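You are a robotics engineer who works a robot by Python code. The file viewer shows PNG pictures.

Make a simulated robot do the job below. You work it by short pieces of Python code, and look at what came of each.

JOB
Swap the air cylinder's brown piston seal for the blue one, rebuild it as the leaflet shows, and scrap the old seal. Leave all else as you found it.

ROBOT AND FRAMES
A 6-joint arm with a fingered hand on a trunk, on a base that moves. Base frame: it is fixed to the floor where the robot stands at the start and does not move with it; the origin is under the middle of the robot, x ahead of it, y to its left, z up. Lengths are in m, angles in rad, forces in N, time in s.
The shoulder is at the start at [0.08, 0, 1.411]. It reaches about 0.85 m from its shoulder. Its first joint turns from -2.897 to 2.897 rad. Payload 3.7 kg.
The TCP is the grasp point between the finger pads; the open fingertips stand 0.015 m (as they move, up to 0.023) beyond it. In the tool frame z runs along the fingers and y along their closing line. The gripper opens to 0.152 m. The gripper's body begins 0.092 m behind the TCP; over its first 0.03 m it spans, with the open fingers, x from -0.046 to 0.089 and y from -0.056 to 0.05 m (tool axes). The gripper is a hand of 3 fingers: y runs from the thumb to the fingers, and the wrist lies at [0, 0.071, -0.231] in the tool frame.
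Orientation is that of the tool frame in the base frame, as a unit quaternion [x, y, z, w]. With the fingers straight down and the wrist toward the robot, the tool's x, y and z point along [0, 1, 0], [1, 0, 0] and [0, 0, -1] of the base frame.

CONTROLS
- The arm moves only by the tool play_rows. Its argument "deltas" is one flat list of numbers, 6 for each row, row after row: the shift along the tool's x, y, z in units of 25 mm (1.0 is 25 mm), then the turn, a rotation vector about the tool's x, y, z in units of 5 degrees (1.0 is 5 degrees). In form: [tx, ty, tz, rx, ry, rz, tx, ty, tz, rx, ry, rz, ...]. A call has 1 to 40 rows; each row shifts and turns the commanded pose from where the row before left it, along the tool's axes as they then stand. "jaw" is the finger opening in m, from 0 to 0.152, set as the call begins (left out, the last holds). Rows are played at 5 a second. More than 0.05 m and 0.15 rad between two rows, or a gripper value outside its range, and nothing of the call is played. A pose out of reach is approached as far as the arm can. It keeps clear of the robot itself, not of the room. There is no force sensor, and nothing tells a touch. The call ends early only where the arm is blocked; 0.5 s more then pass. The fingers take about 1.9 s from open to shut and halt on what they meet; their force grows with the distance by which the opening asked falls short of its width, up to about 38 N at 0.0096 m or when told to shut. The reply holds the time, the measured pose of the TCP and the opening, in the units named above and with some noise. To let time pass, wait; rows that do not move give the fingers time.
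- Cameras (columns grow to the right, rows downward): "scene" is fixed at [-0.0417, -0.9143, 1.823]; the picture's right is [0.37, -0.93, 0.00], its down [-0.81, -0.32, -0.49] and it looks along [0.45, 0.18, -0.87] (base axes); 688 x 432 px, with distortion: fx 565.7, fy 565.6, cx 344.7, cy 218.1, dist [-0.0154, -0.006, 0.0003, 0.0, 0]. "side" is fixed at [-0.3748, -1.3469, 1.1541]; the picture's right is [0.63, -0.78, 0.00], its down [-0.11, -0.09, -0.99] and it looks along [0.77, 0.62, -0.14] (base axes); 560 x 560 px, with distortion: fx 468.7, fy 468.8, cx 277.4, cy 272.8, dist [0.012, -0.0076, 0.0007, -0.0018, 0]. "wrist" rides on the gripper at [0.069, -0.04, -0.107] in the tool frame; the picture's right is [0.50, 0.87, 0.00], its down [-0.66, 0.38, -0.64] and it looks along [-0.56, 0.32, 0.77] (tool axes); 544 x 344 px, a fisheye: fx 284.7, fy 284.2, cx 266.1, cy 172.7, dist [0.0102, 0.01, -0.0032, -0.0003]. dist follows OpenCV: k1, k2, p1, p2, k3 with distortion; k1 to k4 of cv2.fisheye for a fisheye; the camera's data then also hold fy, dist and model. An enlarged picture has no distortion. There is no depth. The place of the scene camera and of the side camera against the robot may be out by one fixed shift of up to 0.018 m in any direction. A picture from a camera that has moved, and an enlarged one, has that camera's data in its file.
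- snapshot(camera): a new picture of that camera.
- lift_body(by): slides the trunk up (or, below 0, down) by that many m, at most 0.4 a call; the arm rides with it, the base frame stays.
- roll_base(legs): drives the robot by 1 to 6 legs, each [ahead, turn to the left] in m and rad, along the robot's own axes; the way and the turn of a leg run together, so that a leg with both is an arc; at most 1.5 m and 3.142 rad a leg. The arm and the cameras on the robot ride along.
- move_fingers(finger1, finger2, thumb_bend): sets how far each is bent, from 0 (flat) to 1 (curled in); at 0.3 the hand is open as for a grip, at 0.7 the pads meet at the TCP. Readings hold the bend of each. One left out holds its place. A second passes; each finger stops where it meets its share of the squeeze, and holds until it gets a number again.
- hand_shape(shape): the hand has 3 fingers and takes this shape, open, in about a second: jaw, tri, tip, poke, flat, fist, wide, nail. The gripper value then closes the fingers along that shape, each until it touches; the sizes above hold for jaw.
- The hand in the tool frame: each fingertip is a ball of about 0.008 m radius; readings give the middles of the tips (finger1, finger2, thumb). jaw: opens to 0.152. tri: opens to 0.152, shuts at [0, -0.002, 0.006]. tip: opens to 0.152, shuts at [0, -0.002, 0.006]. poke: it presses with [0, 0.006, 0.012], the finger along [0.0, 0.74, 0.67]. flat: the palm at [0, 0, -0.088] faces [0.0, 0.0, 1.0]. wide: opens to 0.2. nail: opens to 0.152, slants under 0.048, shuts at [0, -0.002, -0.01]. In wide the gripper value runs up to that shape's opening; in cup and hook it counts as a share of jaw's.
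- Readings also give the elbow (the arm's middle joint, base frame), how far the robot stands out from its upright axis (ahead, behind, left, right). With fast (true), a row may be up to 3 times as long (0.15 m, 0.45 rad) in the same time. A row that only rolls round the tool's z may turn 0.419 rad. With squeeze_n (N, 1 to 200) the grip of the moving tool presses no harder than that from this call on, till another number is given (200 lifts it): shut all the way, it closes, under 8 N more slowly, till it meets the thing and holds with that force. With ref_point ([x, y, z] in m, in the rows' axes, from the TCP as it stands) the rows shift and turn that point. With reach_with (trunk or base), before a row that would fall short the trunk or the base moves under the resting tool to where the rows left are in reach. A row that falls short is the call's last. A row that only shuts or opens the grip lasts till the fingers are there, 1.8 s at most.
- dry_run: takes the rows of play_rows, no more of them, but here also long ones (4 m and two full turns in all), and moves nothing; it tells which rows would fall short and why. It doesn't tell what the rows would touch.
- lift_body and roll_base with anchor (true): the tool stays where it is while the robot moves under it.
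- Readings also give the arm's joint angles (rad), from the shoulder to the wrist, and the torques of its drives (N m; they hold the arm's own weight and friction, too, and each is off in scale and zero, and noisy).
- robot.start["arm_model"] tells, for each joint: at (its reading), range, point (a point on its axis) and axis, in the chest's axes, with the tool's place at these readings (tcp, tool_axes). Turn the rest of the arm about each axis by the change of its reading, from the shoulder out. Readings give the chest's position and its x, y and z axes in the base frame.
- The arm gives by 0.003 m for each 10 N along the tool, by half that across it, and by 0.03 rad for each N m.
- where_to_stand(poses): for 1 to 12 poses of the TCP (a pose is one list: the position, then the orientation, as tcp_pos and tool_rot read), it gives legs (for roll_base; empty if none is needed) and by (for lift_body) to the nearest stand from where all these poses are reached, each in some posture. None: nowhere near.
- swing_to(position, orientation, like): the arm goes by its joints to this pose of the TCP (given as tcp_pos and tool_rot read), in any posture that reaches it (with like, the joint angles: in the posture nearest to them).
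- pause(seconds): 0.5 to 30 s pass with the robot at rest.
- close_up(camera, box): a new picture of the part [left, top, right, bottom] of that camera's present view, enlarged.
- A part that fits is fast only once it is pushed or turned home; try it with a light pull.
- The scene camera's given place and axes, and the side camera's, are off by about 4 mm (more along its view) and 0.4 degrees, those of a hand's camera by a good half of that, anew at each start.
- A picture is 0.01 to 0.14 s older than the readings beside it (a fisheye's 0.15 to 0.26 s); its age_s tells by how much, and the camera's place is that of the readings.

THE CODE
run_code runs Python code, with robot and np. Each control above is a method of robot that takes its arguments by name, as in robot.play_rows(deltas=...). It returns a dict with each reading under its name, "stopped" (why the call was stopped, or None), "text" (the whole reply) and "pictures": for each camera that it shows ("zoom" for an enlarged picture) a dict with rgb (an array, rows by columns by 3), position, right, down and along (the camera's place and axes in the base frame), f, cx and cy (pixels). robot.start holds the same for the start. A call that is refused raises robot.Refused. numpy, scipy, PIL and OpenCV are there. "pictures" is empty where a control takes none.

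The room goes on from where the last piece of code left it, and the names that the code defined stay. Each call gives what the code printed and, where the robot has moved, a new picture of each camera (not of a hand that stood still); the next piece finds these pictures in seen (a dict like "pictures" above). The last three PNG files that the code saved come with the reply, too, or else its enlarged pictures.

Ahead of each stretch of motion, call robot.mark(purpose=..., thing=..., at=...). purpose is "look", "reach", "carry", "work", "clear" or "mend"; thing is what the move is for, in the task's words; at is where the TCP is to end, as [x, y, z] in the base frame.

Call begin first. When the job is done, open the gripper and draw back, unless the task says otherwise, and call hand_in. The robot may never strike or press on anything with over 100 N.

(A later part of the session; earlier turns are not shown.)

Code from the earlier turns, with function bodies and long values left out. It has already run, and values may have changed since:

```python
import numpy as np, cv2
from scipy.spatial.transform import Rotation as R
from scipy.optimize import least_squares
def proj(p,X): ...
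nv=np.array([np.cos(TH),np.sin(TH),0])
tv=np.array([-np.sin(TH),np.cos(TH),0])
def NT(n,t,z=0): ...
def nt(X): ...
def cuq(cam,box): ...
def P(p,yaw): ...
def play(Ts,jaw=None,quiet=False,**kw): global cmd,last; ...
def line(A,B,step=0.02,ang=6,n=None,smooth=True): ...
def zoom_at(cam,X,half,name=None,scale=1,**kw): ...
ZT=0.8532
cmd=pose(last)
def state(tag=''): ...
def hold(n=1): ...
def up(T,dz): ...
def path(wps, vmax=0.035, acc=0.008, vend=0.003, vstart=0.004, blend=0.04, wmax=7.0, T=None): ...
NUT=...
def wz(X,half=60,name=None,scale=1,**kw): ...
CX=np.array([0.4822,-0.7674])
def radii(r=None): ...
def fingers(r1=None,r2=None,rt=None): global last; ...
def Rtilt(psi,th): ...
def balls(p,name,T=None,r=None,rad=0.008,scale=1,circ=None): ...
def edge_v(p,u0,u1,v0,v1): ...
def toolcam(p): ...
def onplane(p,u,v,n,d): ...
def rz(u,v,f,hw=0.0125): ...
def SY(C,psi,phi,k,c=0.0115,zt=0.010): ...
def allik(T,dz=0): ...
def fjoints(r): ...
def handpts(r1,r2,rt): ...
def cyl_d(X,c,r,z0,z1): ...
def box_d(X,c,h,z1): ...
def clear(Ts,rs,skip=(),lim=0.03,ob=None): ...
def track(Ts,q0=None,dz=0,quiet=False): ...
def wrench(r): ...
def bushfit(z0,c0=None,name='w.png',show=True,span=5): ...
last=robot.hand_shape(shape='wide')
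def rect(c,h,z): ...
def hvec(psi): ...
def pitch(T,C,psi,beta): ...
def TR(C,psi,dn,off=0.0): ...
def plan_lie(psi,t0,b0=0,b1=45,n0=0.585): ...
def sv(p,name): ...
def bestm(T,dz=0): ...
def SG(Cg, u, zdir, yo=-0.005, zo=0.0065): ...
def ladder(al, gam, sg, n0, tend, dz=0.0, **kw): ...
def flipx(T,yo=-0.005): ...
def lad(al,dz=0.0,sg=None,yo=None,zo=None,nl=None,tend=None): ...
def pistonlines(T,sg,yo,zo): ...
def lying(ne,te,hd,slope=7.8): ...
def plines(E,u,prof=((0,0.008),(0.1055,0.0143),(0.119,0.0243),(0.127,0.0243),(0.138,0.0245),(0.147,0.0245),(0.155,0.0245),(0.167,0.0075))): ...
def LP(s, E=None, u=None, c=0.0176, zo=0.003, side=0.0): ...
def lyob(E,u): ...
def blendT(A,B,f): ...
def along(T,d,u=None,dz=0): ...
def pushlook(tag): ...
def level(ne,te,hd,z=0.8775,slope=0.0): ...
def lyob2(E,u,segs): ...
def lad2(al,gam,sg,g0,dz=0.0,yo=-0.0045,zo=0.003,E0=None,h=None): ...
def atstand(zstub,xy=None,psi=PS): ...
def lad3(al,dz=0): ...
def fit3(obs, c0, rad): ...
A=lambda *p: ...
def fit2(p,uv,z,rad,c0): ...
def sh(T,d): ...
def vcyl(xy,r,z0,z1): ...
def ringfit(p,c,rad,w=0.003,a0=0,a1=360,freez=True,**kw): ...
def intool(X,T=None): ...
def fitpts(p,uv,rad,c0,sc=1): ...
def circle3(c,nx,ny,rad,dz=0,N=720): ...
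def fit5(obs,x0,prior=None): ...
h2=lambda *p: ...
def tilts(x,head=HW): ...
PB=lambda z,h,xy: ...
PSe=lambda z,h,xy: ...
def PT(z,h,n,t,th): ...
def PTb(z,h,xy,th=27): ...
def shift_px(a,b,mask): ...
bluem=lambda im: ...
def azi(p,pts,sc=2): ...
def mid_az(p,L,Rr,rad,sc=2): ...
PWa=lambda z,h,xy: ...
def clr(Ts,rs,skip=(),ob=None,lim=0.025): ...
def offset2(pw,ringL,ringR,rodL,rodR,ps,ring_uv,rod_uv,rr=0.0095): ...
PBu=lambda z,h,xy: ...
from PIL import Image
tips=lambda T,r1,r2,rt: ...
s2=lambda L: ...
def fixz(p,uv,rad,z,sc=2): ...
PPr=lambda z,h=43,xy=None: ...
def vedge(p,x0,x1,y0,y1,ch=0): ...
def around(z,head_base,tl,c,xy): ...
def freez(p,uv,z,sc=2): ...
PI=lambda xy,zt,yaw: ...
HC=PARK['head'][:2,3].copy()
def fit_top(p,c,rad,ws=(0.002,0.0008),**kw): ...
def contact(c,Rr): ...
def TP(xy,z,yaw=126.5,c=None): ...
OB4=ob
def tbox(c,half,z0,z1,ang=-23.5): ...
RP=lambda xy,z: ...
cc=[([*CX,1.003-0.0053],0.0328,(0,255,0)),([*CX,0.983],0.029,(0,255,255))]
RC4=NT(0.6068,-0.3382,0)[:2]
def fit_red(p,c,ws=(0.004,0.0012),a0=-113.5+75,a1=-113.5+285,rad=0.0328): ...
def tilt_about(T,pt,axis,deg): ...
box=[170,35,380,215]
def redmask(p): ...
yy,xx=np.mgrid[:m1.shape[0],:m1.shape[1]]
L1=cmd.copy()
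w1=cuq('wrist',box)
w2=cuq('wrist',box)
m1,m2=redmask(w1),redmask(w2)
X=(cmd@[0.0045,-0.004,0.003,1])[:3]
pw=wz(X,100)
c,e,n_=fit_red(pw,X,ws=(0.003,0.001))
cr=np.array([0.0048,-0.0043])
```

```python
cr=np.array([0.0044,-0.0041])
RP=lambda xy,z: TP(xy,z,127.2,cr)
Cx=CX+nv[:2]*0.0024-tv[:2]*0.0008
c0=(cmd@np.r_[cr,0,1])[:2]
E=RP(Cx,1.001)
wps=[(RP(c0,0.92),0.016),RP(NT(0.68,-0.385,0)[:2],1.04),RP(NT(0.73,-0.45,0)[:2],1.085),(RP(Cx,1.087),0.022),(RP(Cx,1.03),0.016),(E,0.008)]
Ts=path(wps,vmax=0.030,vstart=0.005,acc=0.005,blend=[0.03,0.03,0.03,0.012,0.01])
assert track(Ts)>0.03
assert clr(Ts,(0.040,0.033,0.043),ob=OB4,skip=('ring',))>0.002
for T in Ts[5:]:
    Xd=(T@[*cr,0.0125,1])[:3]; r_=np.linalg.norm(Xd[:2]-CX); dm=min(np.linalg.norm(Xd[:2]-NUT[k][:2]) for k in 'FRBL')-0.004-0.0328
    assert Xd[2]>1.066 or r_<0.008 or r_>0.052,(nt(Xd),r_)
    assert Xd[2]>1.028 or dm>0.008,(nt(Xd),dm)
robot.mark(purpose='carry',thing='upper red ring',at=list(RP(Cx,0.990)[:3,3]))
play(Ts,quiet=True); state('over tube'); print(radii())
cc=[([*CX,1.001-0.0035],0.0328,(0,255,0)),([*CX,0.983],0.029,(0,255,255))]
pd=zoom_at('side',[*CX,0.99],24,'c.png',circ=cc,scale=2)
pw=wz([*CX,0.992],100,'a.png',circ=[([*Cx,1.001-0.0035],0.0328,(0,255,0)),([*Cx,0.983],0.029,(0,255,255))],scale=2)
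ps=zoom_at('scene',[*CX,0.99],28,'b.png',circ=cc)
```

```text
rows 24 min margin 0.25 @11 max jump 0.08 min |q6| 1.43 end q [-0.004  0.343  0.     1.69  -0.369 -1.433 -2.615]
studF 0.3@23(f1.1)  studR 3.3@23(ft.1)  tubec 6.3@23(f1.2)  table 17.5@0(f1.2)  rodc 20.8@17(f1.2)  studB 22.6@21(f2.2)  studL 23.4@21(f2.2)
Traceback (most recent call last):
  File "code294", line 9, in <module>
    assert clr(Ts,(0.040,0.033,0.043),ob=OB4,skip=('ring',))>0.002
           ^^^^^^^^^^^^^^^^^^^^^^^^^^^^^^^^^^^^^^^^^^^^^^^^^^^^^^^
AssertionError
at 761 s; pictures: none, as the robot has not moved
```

```python
Cx=CX+nv[:2]*0.0022
E=RP(Cx,1.001)
wps=[(RP(c0,0.92),0.016),RP(NT(0.68,-0.385,0)[:2],1.04),RP(NT(0.73,-0.45,0)[:2],1.085),(RP(Cx,1.087),0.022),(RP(Cx,1.03),0.016),(E,0.008)]
Ts=path(wps,vmax=0.030,vstart=0.005,acc=0.005,blend=[0.03,0.03,0.03,0.012,0.01])
assert track(Ts)>0.03
assert clr(Ts,(0.040,0.033,0.043),ob=OB4,skip=('ring',))>0.0005
for T in Ts[5:]:
    Xd=(T@[*cr,0.0125,1])[:3]; r_=np.linalg.norm(Xd[:2]-CX); dm=min(np.linalg.norm(Xd[:2]-NUT[k][:2]) for k in 'FRBL')-0.004-0.0328
    assert Xd[2]>1.066 or r_<0.008 or r_>0.052,(nt(Xd),r_)
    assert Xd[2]>1.028 or dm>0.008,(nt(Xd),dm)
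robot.mark(purpose='carry',thing='upper red ring',at=list(RP(Cx,0.990)[:3,3]))
play(Ts,quiet=True); state('over tube'); print(radii())
cc=[([*CX,1.001-0.0035],0.0328,(0,255,0)),([*CX,0.983],0.029,(0,255,255))]
pd=zoom_at('side',[*CX,0.99],24,'c.png',circ=cc,scale=2)
pw=wz([*CX,0.992],100,'a.png',circ=[([*Cx,1.001-0.0035],0.0328,(0,255,0)),([*Cx,0.983],0.029,(0,255,255))],scale=2)
ps=zoom_at('scene',[*CX,0.99],28,'b.png',circ=cc)
```

```text
rows 24 min margin 0.25 @11 max jump 0.08 min |q6| 1.43 end q [-0.006  0.342  0.     1.69  -0.37  -1.434 -2.614]
studF 1.1@23(f1.1)  studR 3.8@23(ft.1)  tubec 6.2@23(f1.2)  table 17.5@0(f1.2)  rodc 20.6@18(f1.2)  studB 22.9@21(f2.2)  studL 23.4@21(f2.2)
over tube cam-cmd mm [-0.2  2.3  1.5] [ 0.02 -0.29 -0.11] | read-cmd [0.7 1.5 1.3] [ 0.07 -0.22 -0.11] | grip c [ 4.3 -3.4] dia 61.0 tipz [0.005 0.006 0.006] tq [0.76, 12.74, -0.2, 5.16, -0.32, 0.49, 0.17]
[0.04  0.033 0.042]
at 766 s; pictures: scene, wrist, side, c.png, a.png, b.png
```

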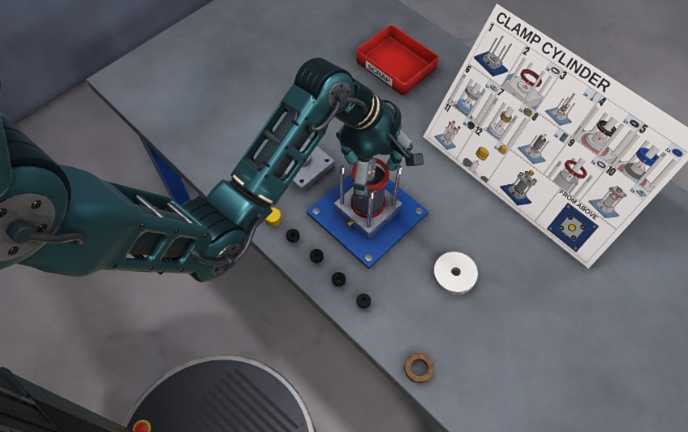

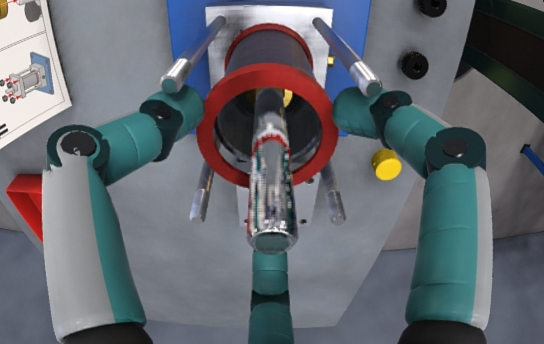

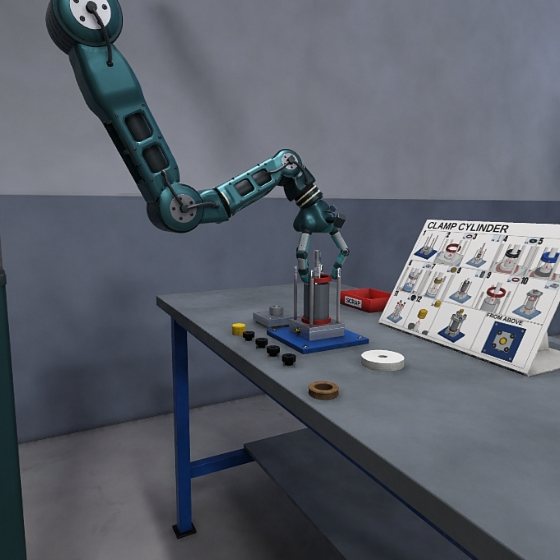

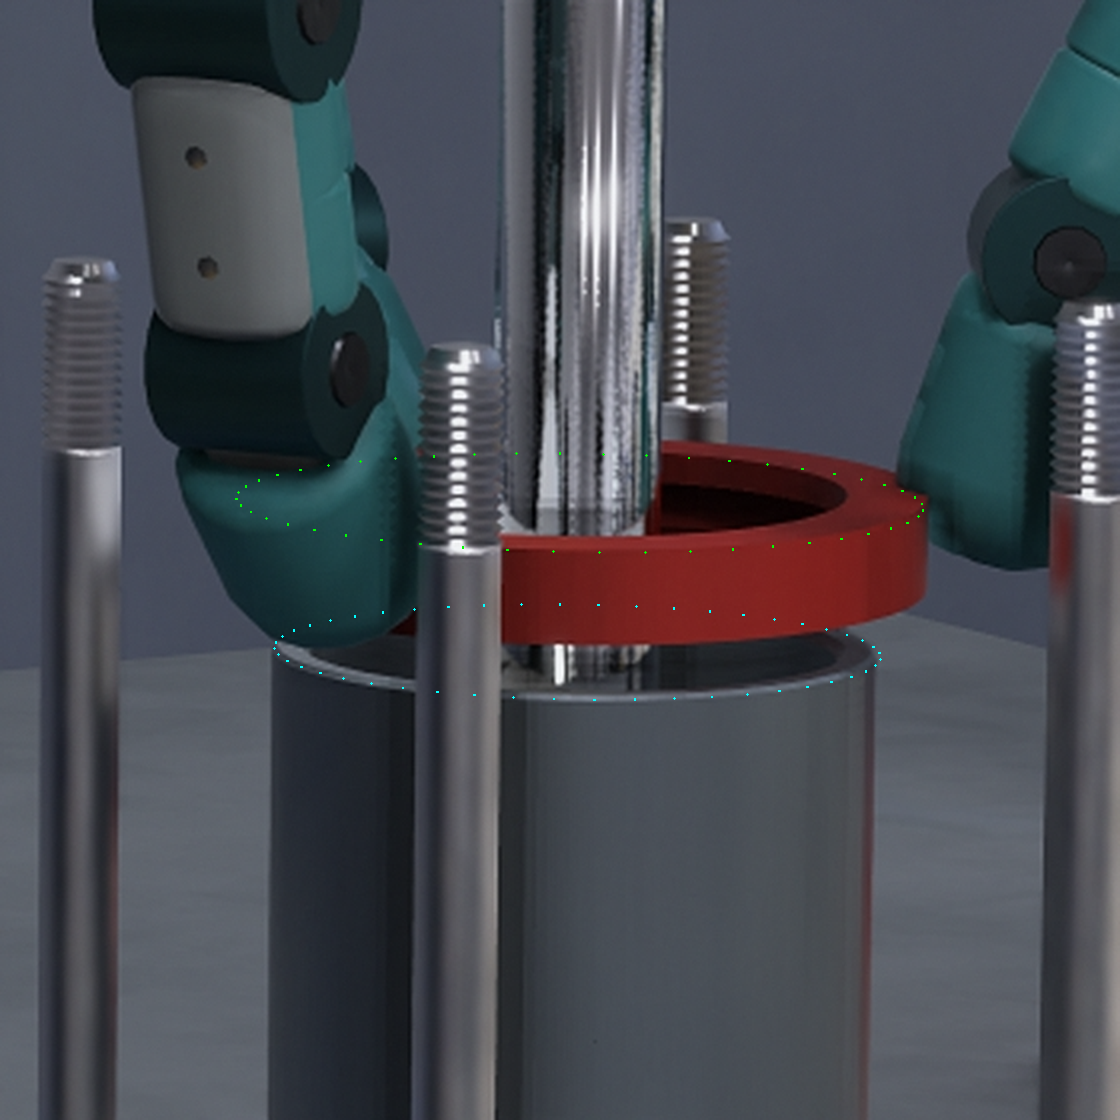

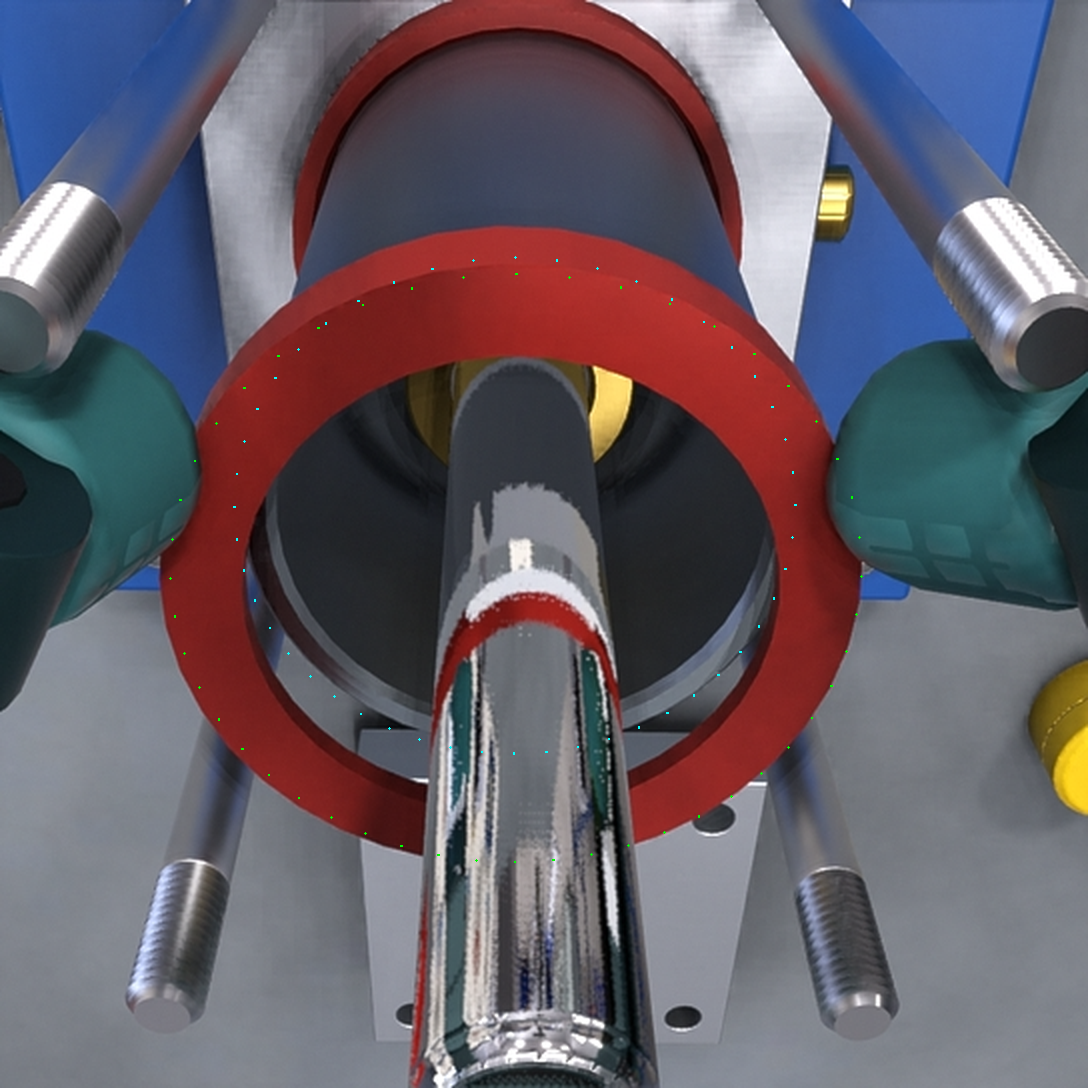

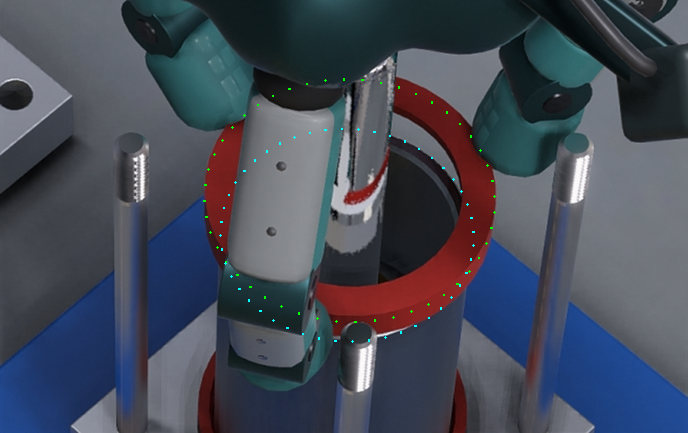

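```python
Cx=Cx-nv[:2]*0.0013-tv[:2]*0.0004
E=RP(Cx,0.9965)
play(line(cmd,E,n=3),quiet=True); state('near')
cc=[([*CX,0.9965-0.003],0.0328,(0,255,0)),([*CX,0.983],0.029,(0,255,255))]
pd=zoom_at('side',[*CX,0.99],24,'c.png',circ=cc,scale=2)
ps=zoom_at('scene',[*CX,0.99],28,'b.png',circ=cc,scale=2)
```

```text
near cam-cmd mm [-1.3  0.8  1.2] [-0.02 -0.33 -0.1 ] | read-cmd [-1.8  0.5  1.7] [ 0.07 -0.22 -0.11] | grip c [ 4.3 -3.4] dia 61.0 tipz [0.005 0.006 0.006] tq [0.49, 13.29, -0.03, 5.0, -0.36, 0.64, 0.16]
at 767 s; pictures: scene, wrist, side, c.png, b.png
```

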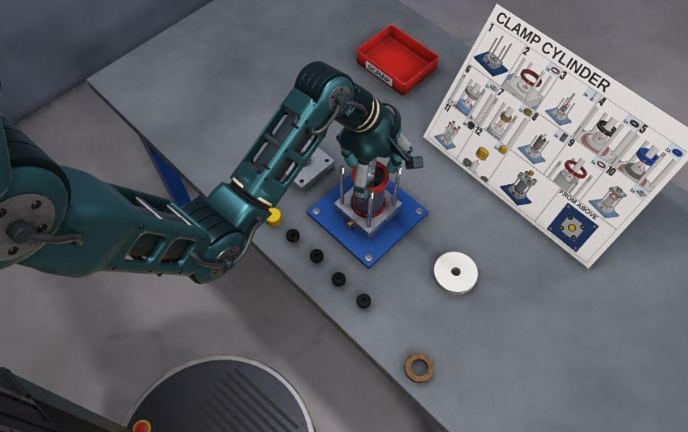

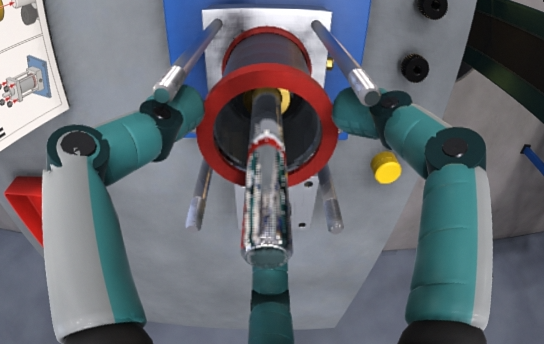

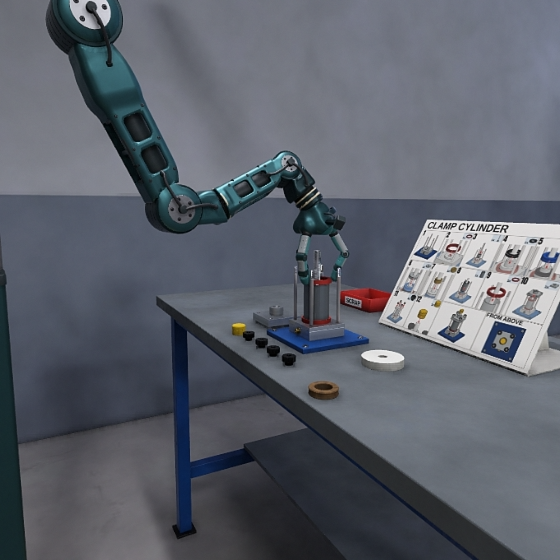

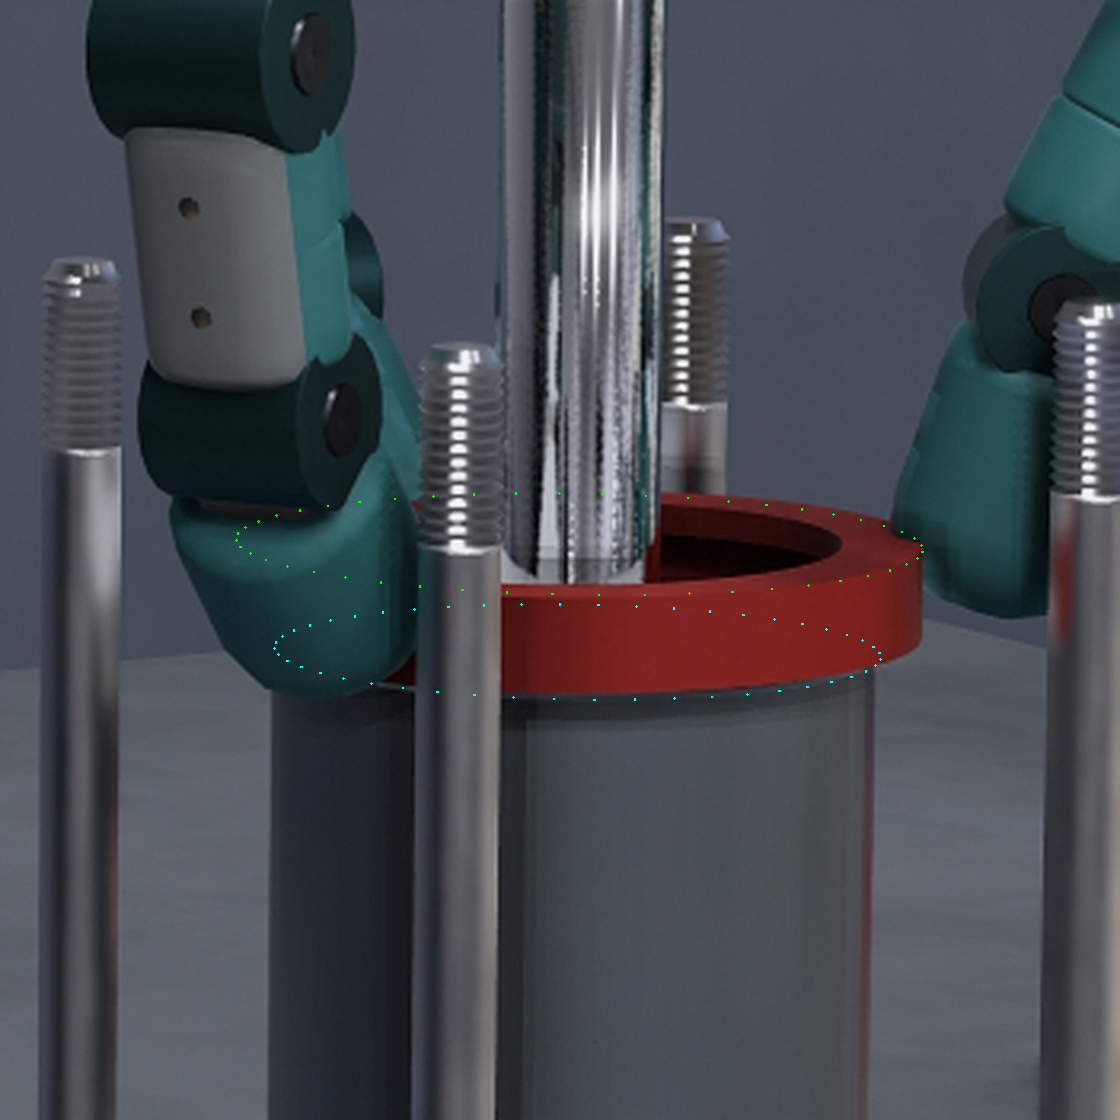

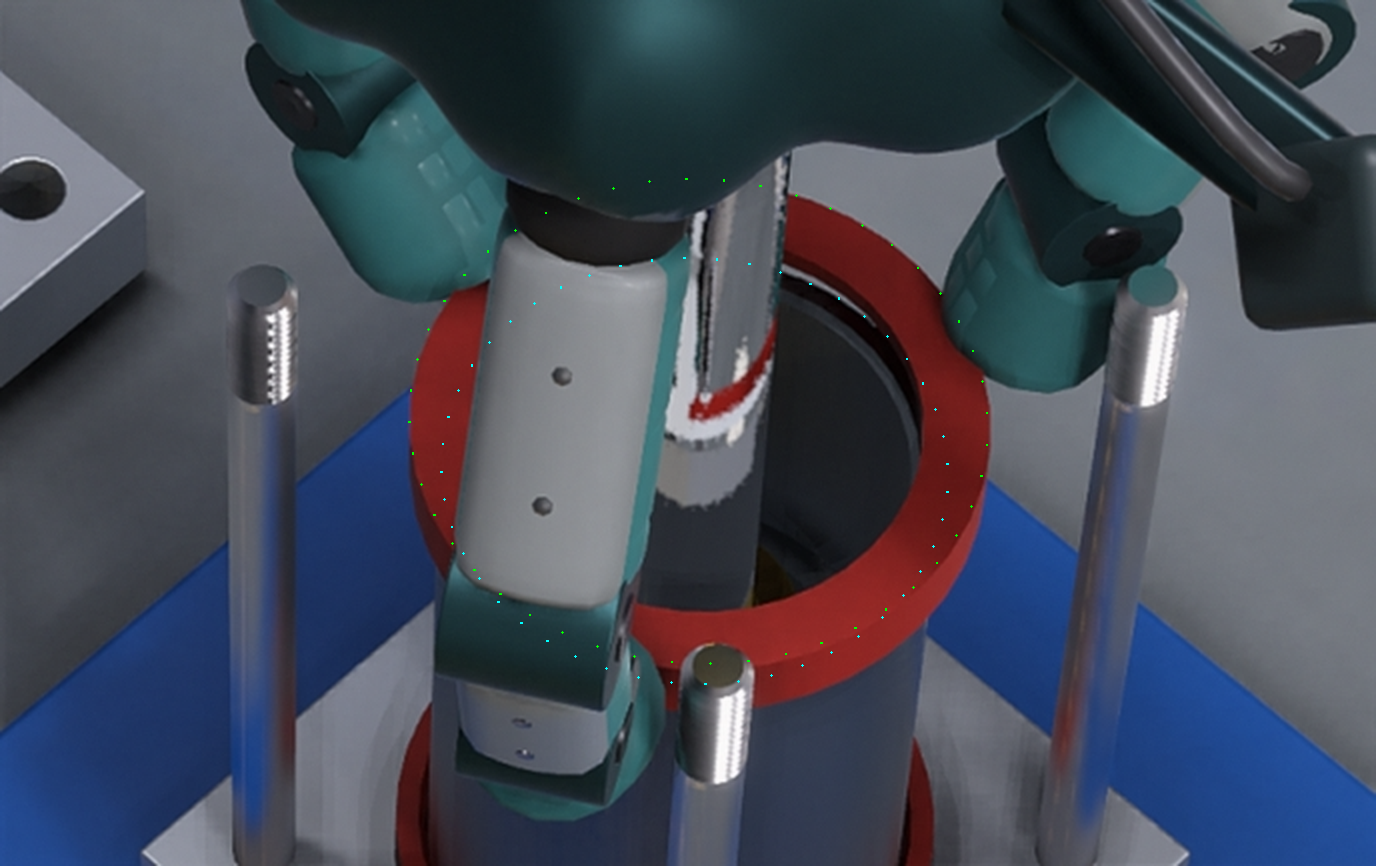

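```python
E=RP(Cx,0.9888)
play(line(cmd,E,n=5),quiet=True); state('ring seat'); print(radii())
cc=[([*CX,0.9866],0.0328,(0,255,0)),([*CX,0.9772],0.0328,(0,255,255))]
pd=zoom_at('side',[*CX,0.985],24,'c.png',circ=cc,scale=2)
ps=zoom_at('scene',[*CX,0.985],28,'b.png',circ=cc)
```

```text
ring seat cam-cmd mm [-1.4  1.1  1.6] [-0.02 -0.37 -0.09] | read-cmd [-0.7  1.2  1.8] [ 0.   -0.36 -0.11] | grip c [ 3.8 -4.2] dia 61.1 tipz [0.005 0.006 0.006] tq [1.11, 13.04, -0.26, 5.13, -0.34, 0.42, 0.01]
[0.039 0.033 0.043]
at 769 s; pictures: scene, wrist, side, c.png, b.png
```

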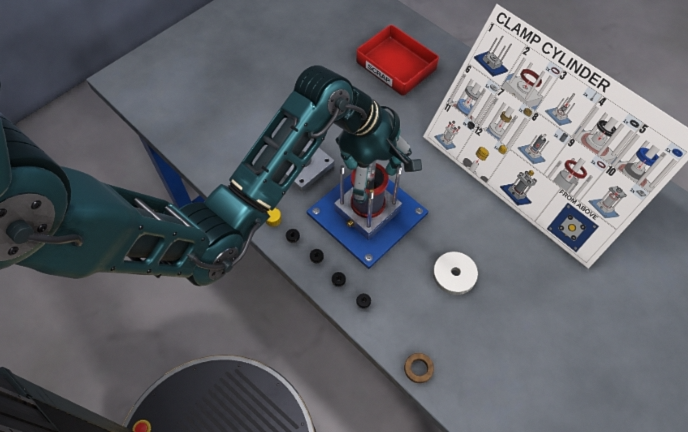

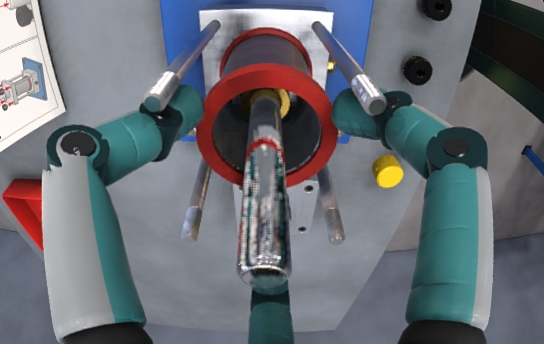

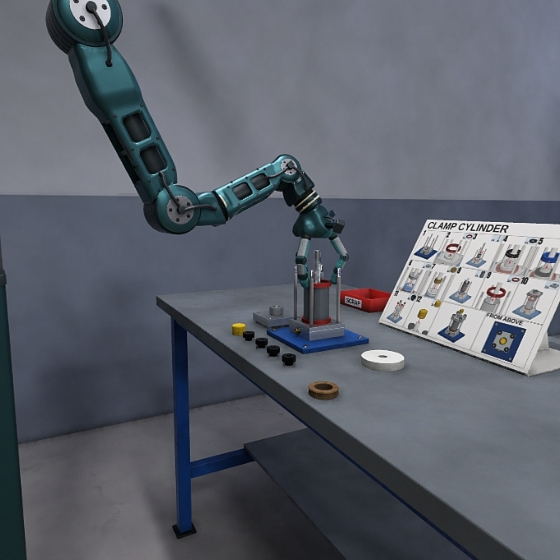

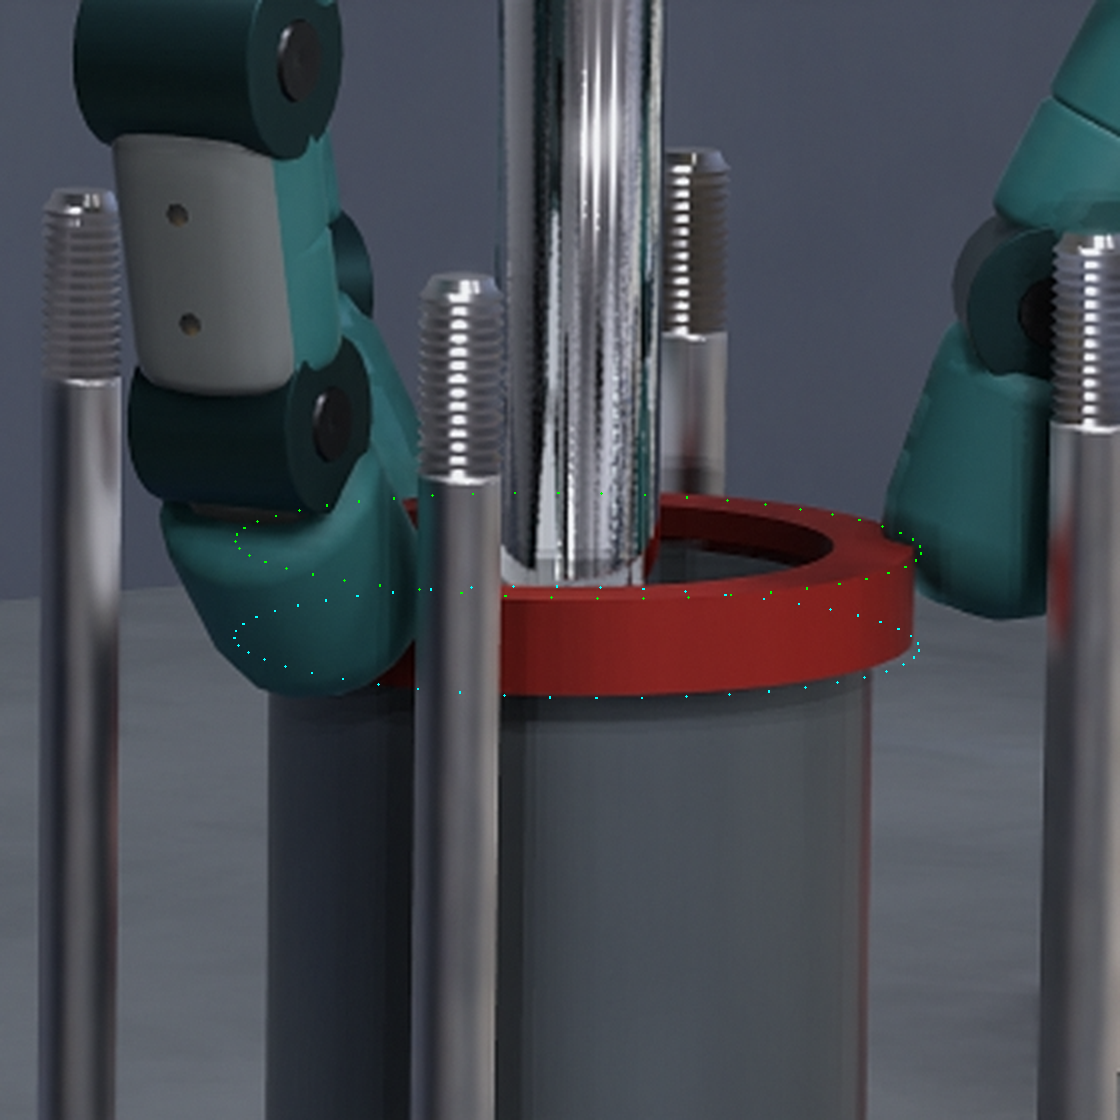

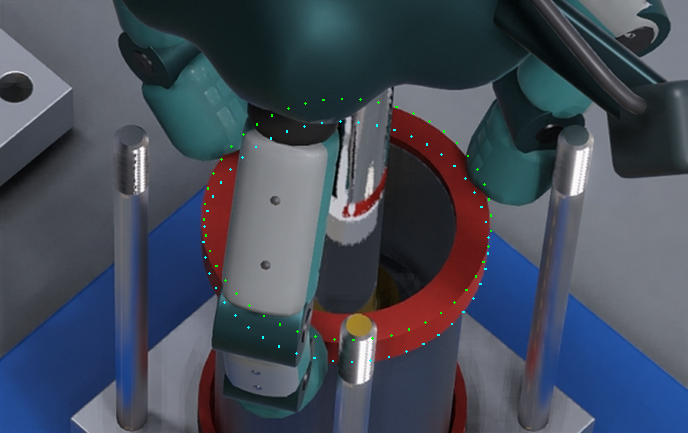

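```python
OB4.pop('ring',None); OB4['ringc']=vcyl(CX,0.0328,0.977,0.9866)
U1=RP(Cx,1.042)
robot.mark(purpose='clear',thing='upper red ring',at=list(U1[:3,3]))
fingers(r1=0.0465,r2=0.040,rt=0.0495)
pd=zoom_at('side',[*CX,0.985],24,'c.png',circ=cc)
T1s=path([U1],vmax=0.016,vstart=0.005,vend=0.014)
A_=P([*HC,0.915],126.5)
T2s=path([P(NT(0.745,-0.47,1.055),126.5),P(NT(0.737,-0.36,1.03),126.5),P([*HC,0.96],126.5),(A_,0.015)],vmax=0.028,vstart=0.012,blend=[0.02,0.04,0.02],T=U1)
assert track(T1s+T2s)>0.05
print(clr(T1s,(0.047,0.040,0.05),ob=OB4)); assert clr(T2s,(0.034,0.034,0.034),ob=OB4)>0.004; assert clr(T2s,(0.047,0.040,0.05),ob=OB4)>0.004
play(T1s,quiet=True)
robot.mark(purpose='reach',thing='head',at=[*HC,0.894])
play(T2s,jaw=0.052,squeeze_n=200,quiet=True); state('above head'); print(radii())
hz=ZT+0.0227
holes=lambda c,z,ang=-23.5:[np.r_[np.array(c[:2])+0.0497*np.array([np.cos(np.radians(ang+45+90*k)),np.sin(np.radians(ang+45+90*k))]),z] for k in range(4)]
cc=[([*HC,ZT+0.0414],0.018,(0,255,0))]+[(h,0.0045) for h in holes(HC,hz)]
pw=wz([*HC,0.885],150,'a.png',circ=cc,scale=2)
pd=zoom_at('side',[*HC,0.89],36); balls(pd,'b.png',circ=cc)
```

```text
t 769.5 bend [0.5, 0.53, 0.48] radii [0.048 0.04  0.05 ] z [0.005 0.006 0.006] None
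rows 17 min margin 0.34 @3 max jump 0.08 min |q6| 1.29 end q [-0.404  0.406  0.     1.257 -0.598 -1.293 -2.082]
studF 1.9@0(f1.1)  studR 3.2@0(ft.1)  ringc 5.0@0(f1.2)  tubec 9.9@0(f1.2)  studL 23.5@0(f2.2)
0.001879282862522539
rodc 12.1@0(ft.2)  boss 12.4@12(f1.2)  studL 18.9@2(f1.2)  studB 20.5@2(ft.2)  head 24.8@12(f1.2)
studB 16.7@2(ft.2)  boss 17.1@12(f2.2)  studL 18.3@2(f1.2)  head 24.8@12(f1.2)
above head cam-cmd mm [-1.  2.  3.] [-0.01 -0.25  0.11] | read-cmd [0.1 2.2 2.8] [-0.04 -0.25  0.12] | grip c [0.7 0.4] dia 52.5 tipz [0.007 0.006 0.005] tq [1.11, 14.7, -0.45, 5.04, -0.53, 0.35, 0.14]
[0.035 0.034 0.034]
at 774 s; pictures: scene, wrist, side, c.png, a.png, b.png
```

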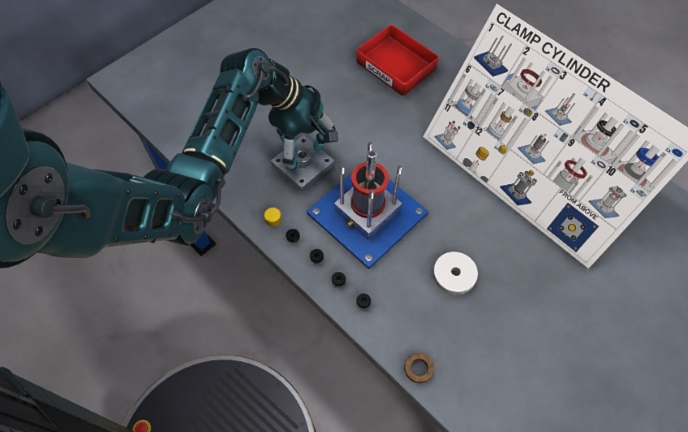

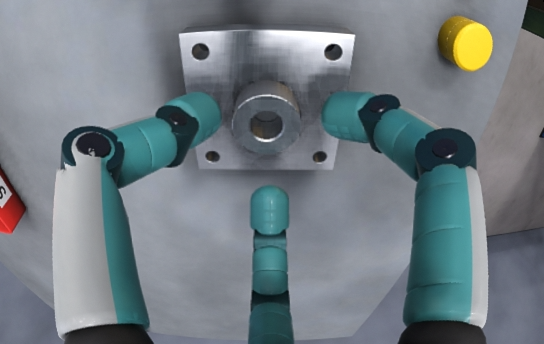

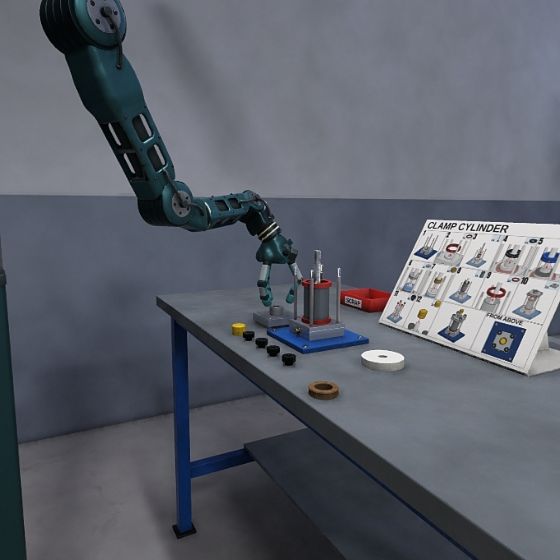

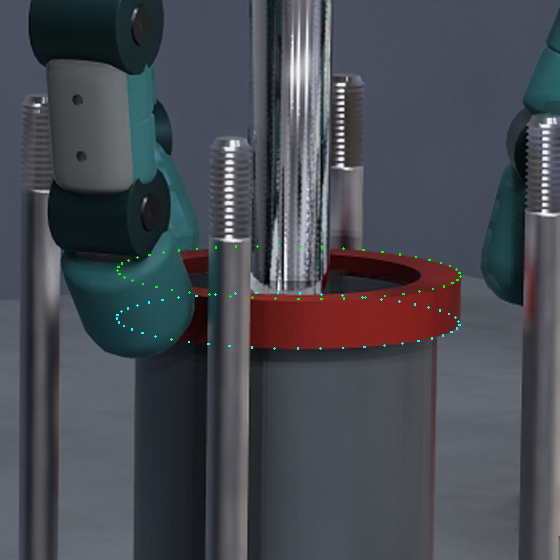

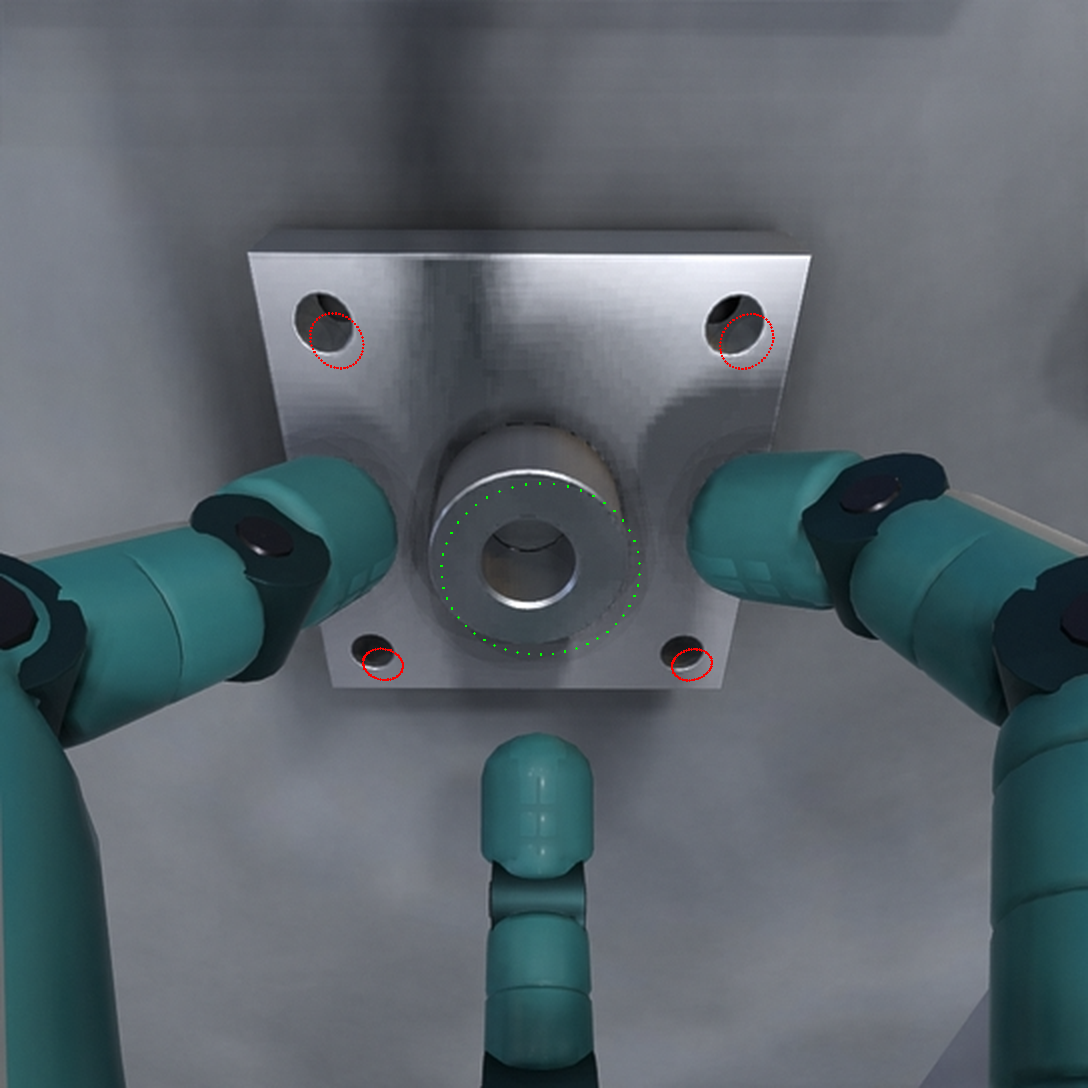

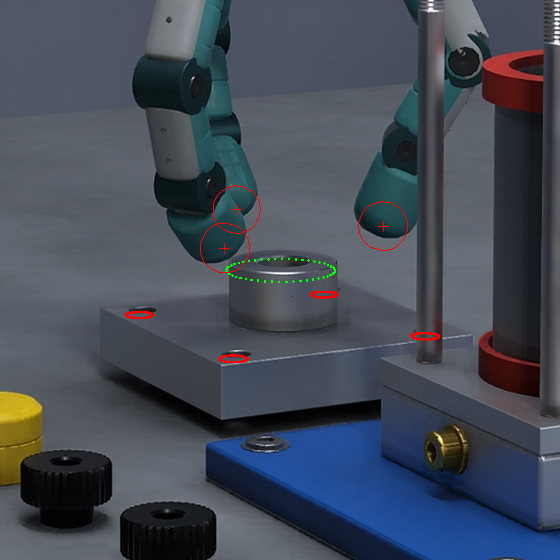

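```python
def fit_holes(p,uv,c0,z0,sc=2,tilt=False,rad=0.0497,ks=(3,2,0,1)):
    uv=(np.array(uv,float)+0.5)/sc-0.5
    def pts(x):
        Rm=R.from_rotvec([x[4],x[5],0]).as_matrix() if tilt else np.eye(3)
        return np.array([x[:3]+Rm@(rad*np.array([np.cos(np.radians(x[3]+45+90*k)),np.sin(np.radians(x[3]+45+90*k)),0])) for k in ks])
    x0=np.r_[c0[:2],z0,-23.5,0,0] if tilt else np.r_[c0[:2],z0,-23.5]
    s=least_squares(lambda x:(proj(p,pts(x))-uv).ravel(),x0,x_scale=[1e-3]*3+[1]+([0.02]*2 if tilt else [])); return s.x,np.round(s.fun,2)
x,e=fit_holes(pw,[(324,324),(736,325),(373,652),(684,653)],HC,hz); print(np.round(x,4),e,(x[:2]-HC)*1000)
x2,e=fit_holes(pw,[(248,252),(811,255),(333,688),(722,688)],HC,hz,rad=0.0455*2**.5); print(np.round(x2,4),e,(x2[:2]-HC)*1000)
HCc=x[:2].copy()
G=P([*HCc,0.8928],126.5+(x[3]+23.5))
play(path([G],vmax=0.008,vstart=0.004,vend=0.002),quiet=True); state('at boss')
cc=[([*HCc,ZT+0.0414],0.018,(0,255,0))]+[(h,0.005) for h in holes(HCc,hz-0.001)]
pw=wz([*HCc,0.885],150,'a.png',circ=cc)
pd=zoom_at('side',[*HC,0.885],26); balls(pd,'b.png',circ=cc)
```

```text
[  0.539  -0.608   0.875 -23.552] [ 0.09 -0.15 -0.04 -0.12  0.22  0.28 -0.29  0.07] [ 0.876 -3.082]
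[  0.539  -0.609   0.875 -23.61 ] [-0.09  0.29  0.19 -0.13 -0.04 -0.36 -0.12  0.14] [ 0.798 -3.65 ]
at boss cam-cmd mm [-0.   1.9  1.7] [-0.02 -0.28  0.08] | read-cmd [-0.1  2.8  2.1] [-0.   -0.36  0.13] | grip c [0.7 0.4] dia 52.5 tipz [0.007 0.006 0.005] tq [1.09, 14.01, -0.32, 5.14, -0.5, 0.36, 0.12]
at 775 s; pictures: scene, wrist, side, a.png, b.png
```

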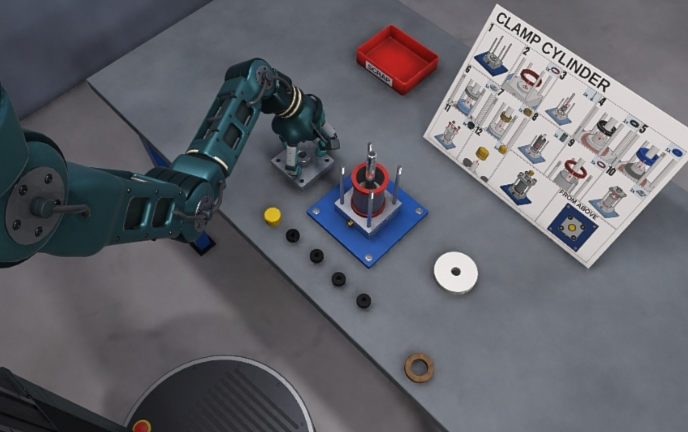

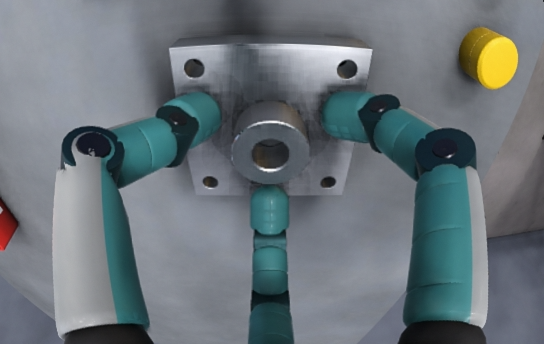

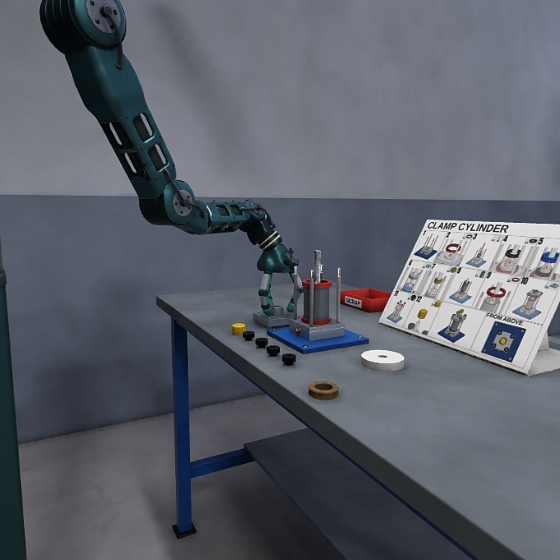

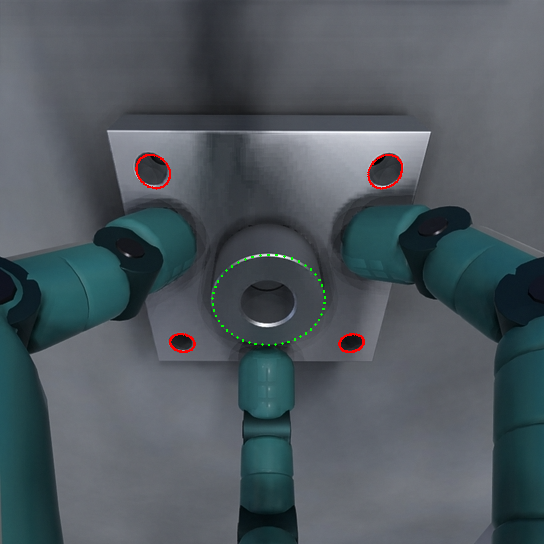

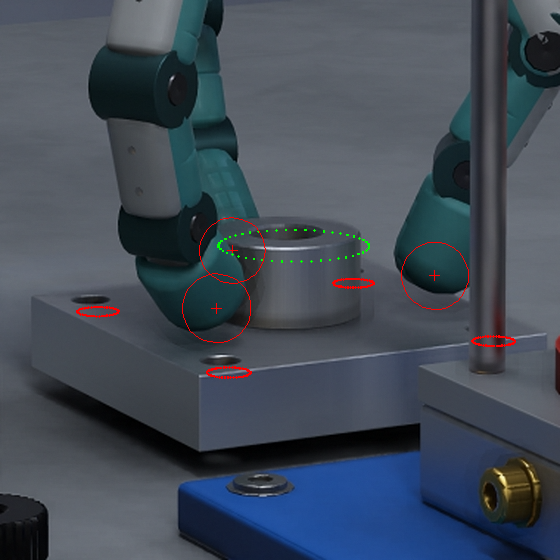

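```python
play(hold(1),jaw=0,squeeze_n=34,quiet=True); play(hold(1),quiet=True); state('head grip'); print(radii())
L1=up(cmd,0.035)
robot.mark(purpose='carry',thing='head',at=[*CX,1.0225])
play(path([L1],vmax=0.010,vstart=0.002,vend=0.008),quiet=True); state('lift'); print(radii())
cc=[([*HCc,ZT+0.0414+0.035],0.018,(0,255,0))]+[(h,0.005) for h in holes(HCc,hz-0.001+0.035)]
pw=wz([*HCc,0.885+0.035],150,'a.png',circ=cc,scale=2)
pd=zoom_at('side',[*HC,0.885+0.03],32,'b.png',scale=2)
```

```text
head grip cam-cmd mm [-1.6  3.4  1.2] [ 0.11 -0.24  0.12] | read-cmd [0.8 3.3 1.2] [-0.   -0.36  0.17] | grip c [-0.5 -0.4] dia 29.7 tipz [0.005 0.004 0.005] tq [1.57, 15.15, -0.16, 5.0, -0.69, 0.24, 0.12]
[0.022 0.023 0.023]
lift cam-cmd mm [-1.5  1.1  1.7] [ 0.09 -0.21 -0.  ] | read-cmd [-0.7  0.6  2.4] [-0.   -0.36  0.17] | grip c [ 0.4 -0.9] dia 28.6 tipz [0.005 0.005 0.005] tq [0.98, 17.08, -0.1, 6.17, -0.68, 0.55, 0.16]
[0.022 0.021 0.023]
at 778 s; pictures: scene, wrist, side, a.png, b.png
```

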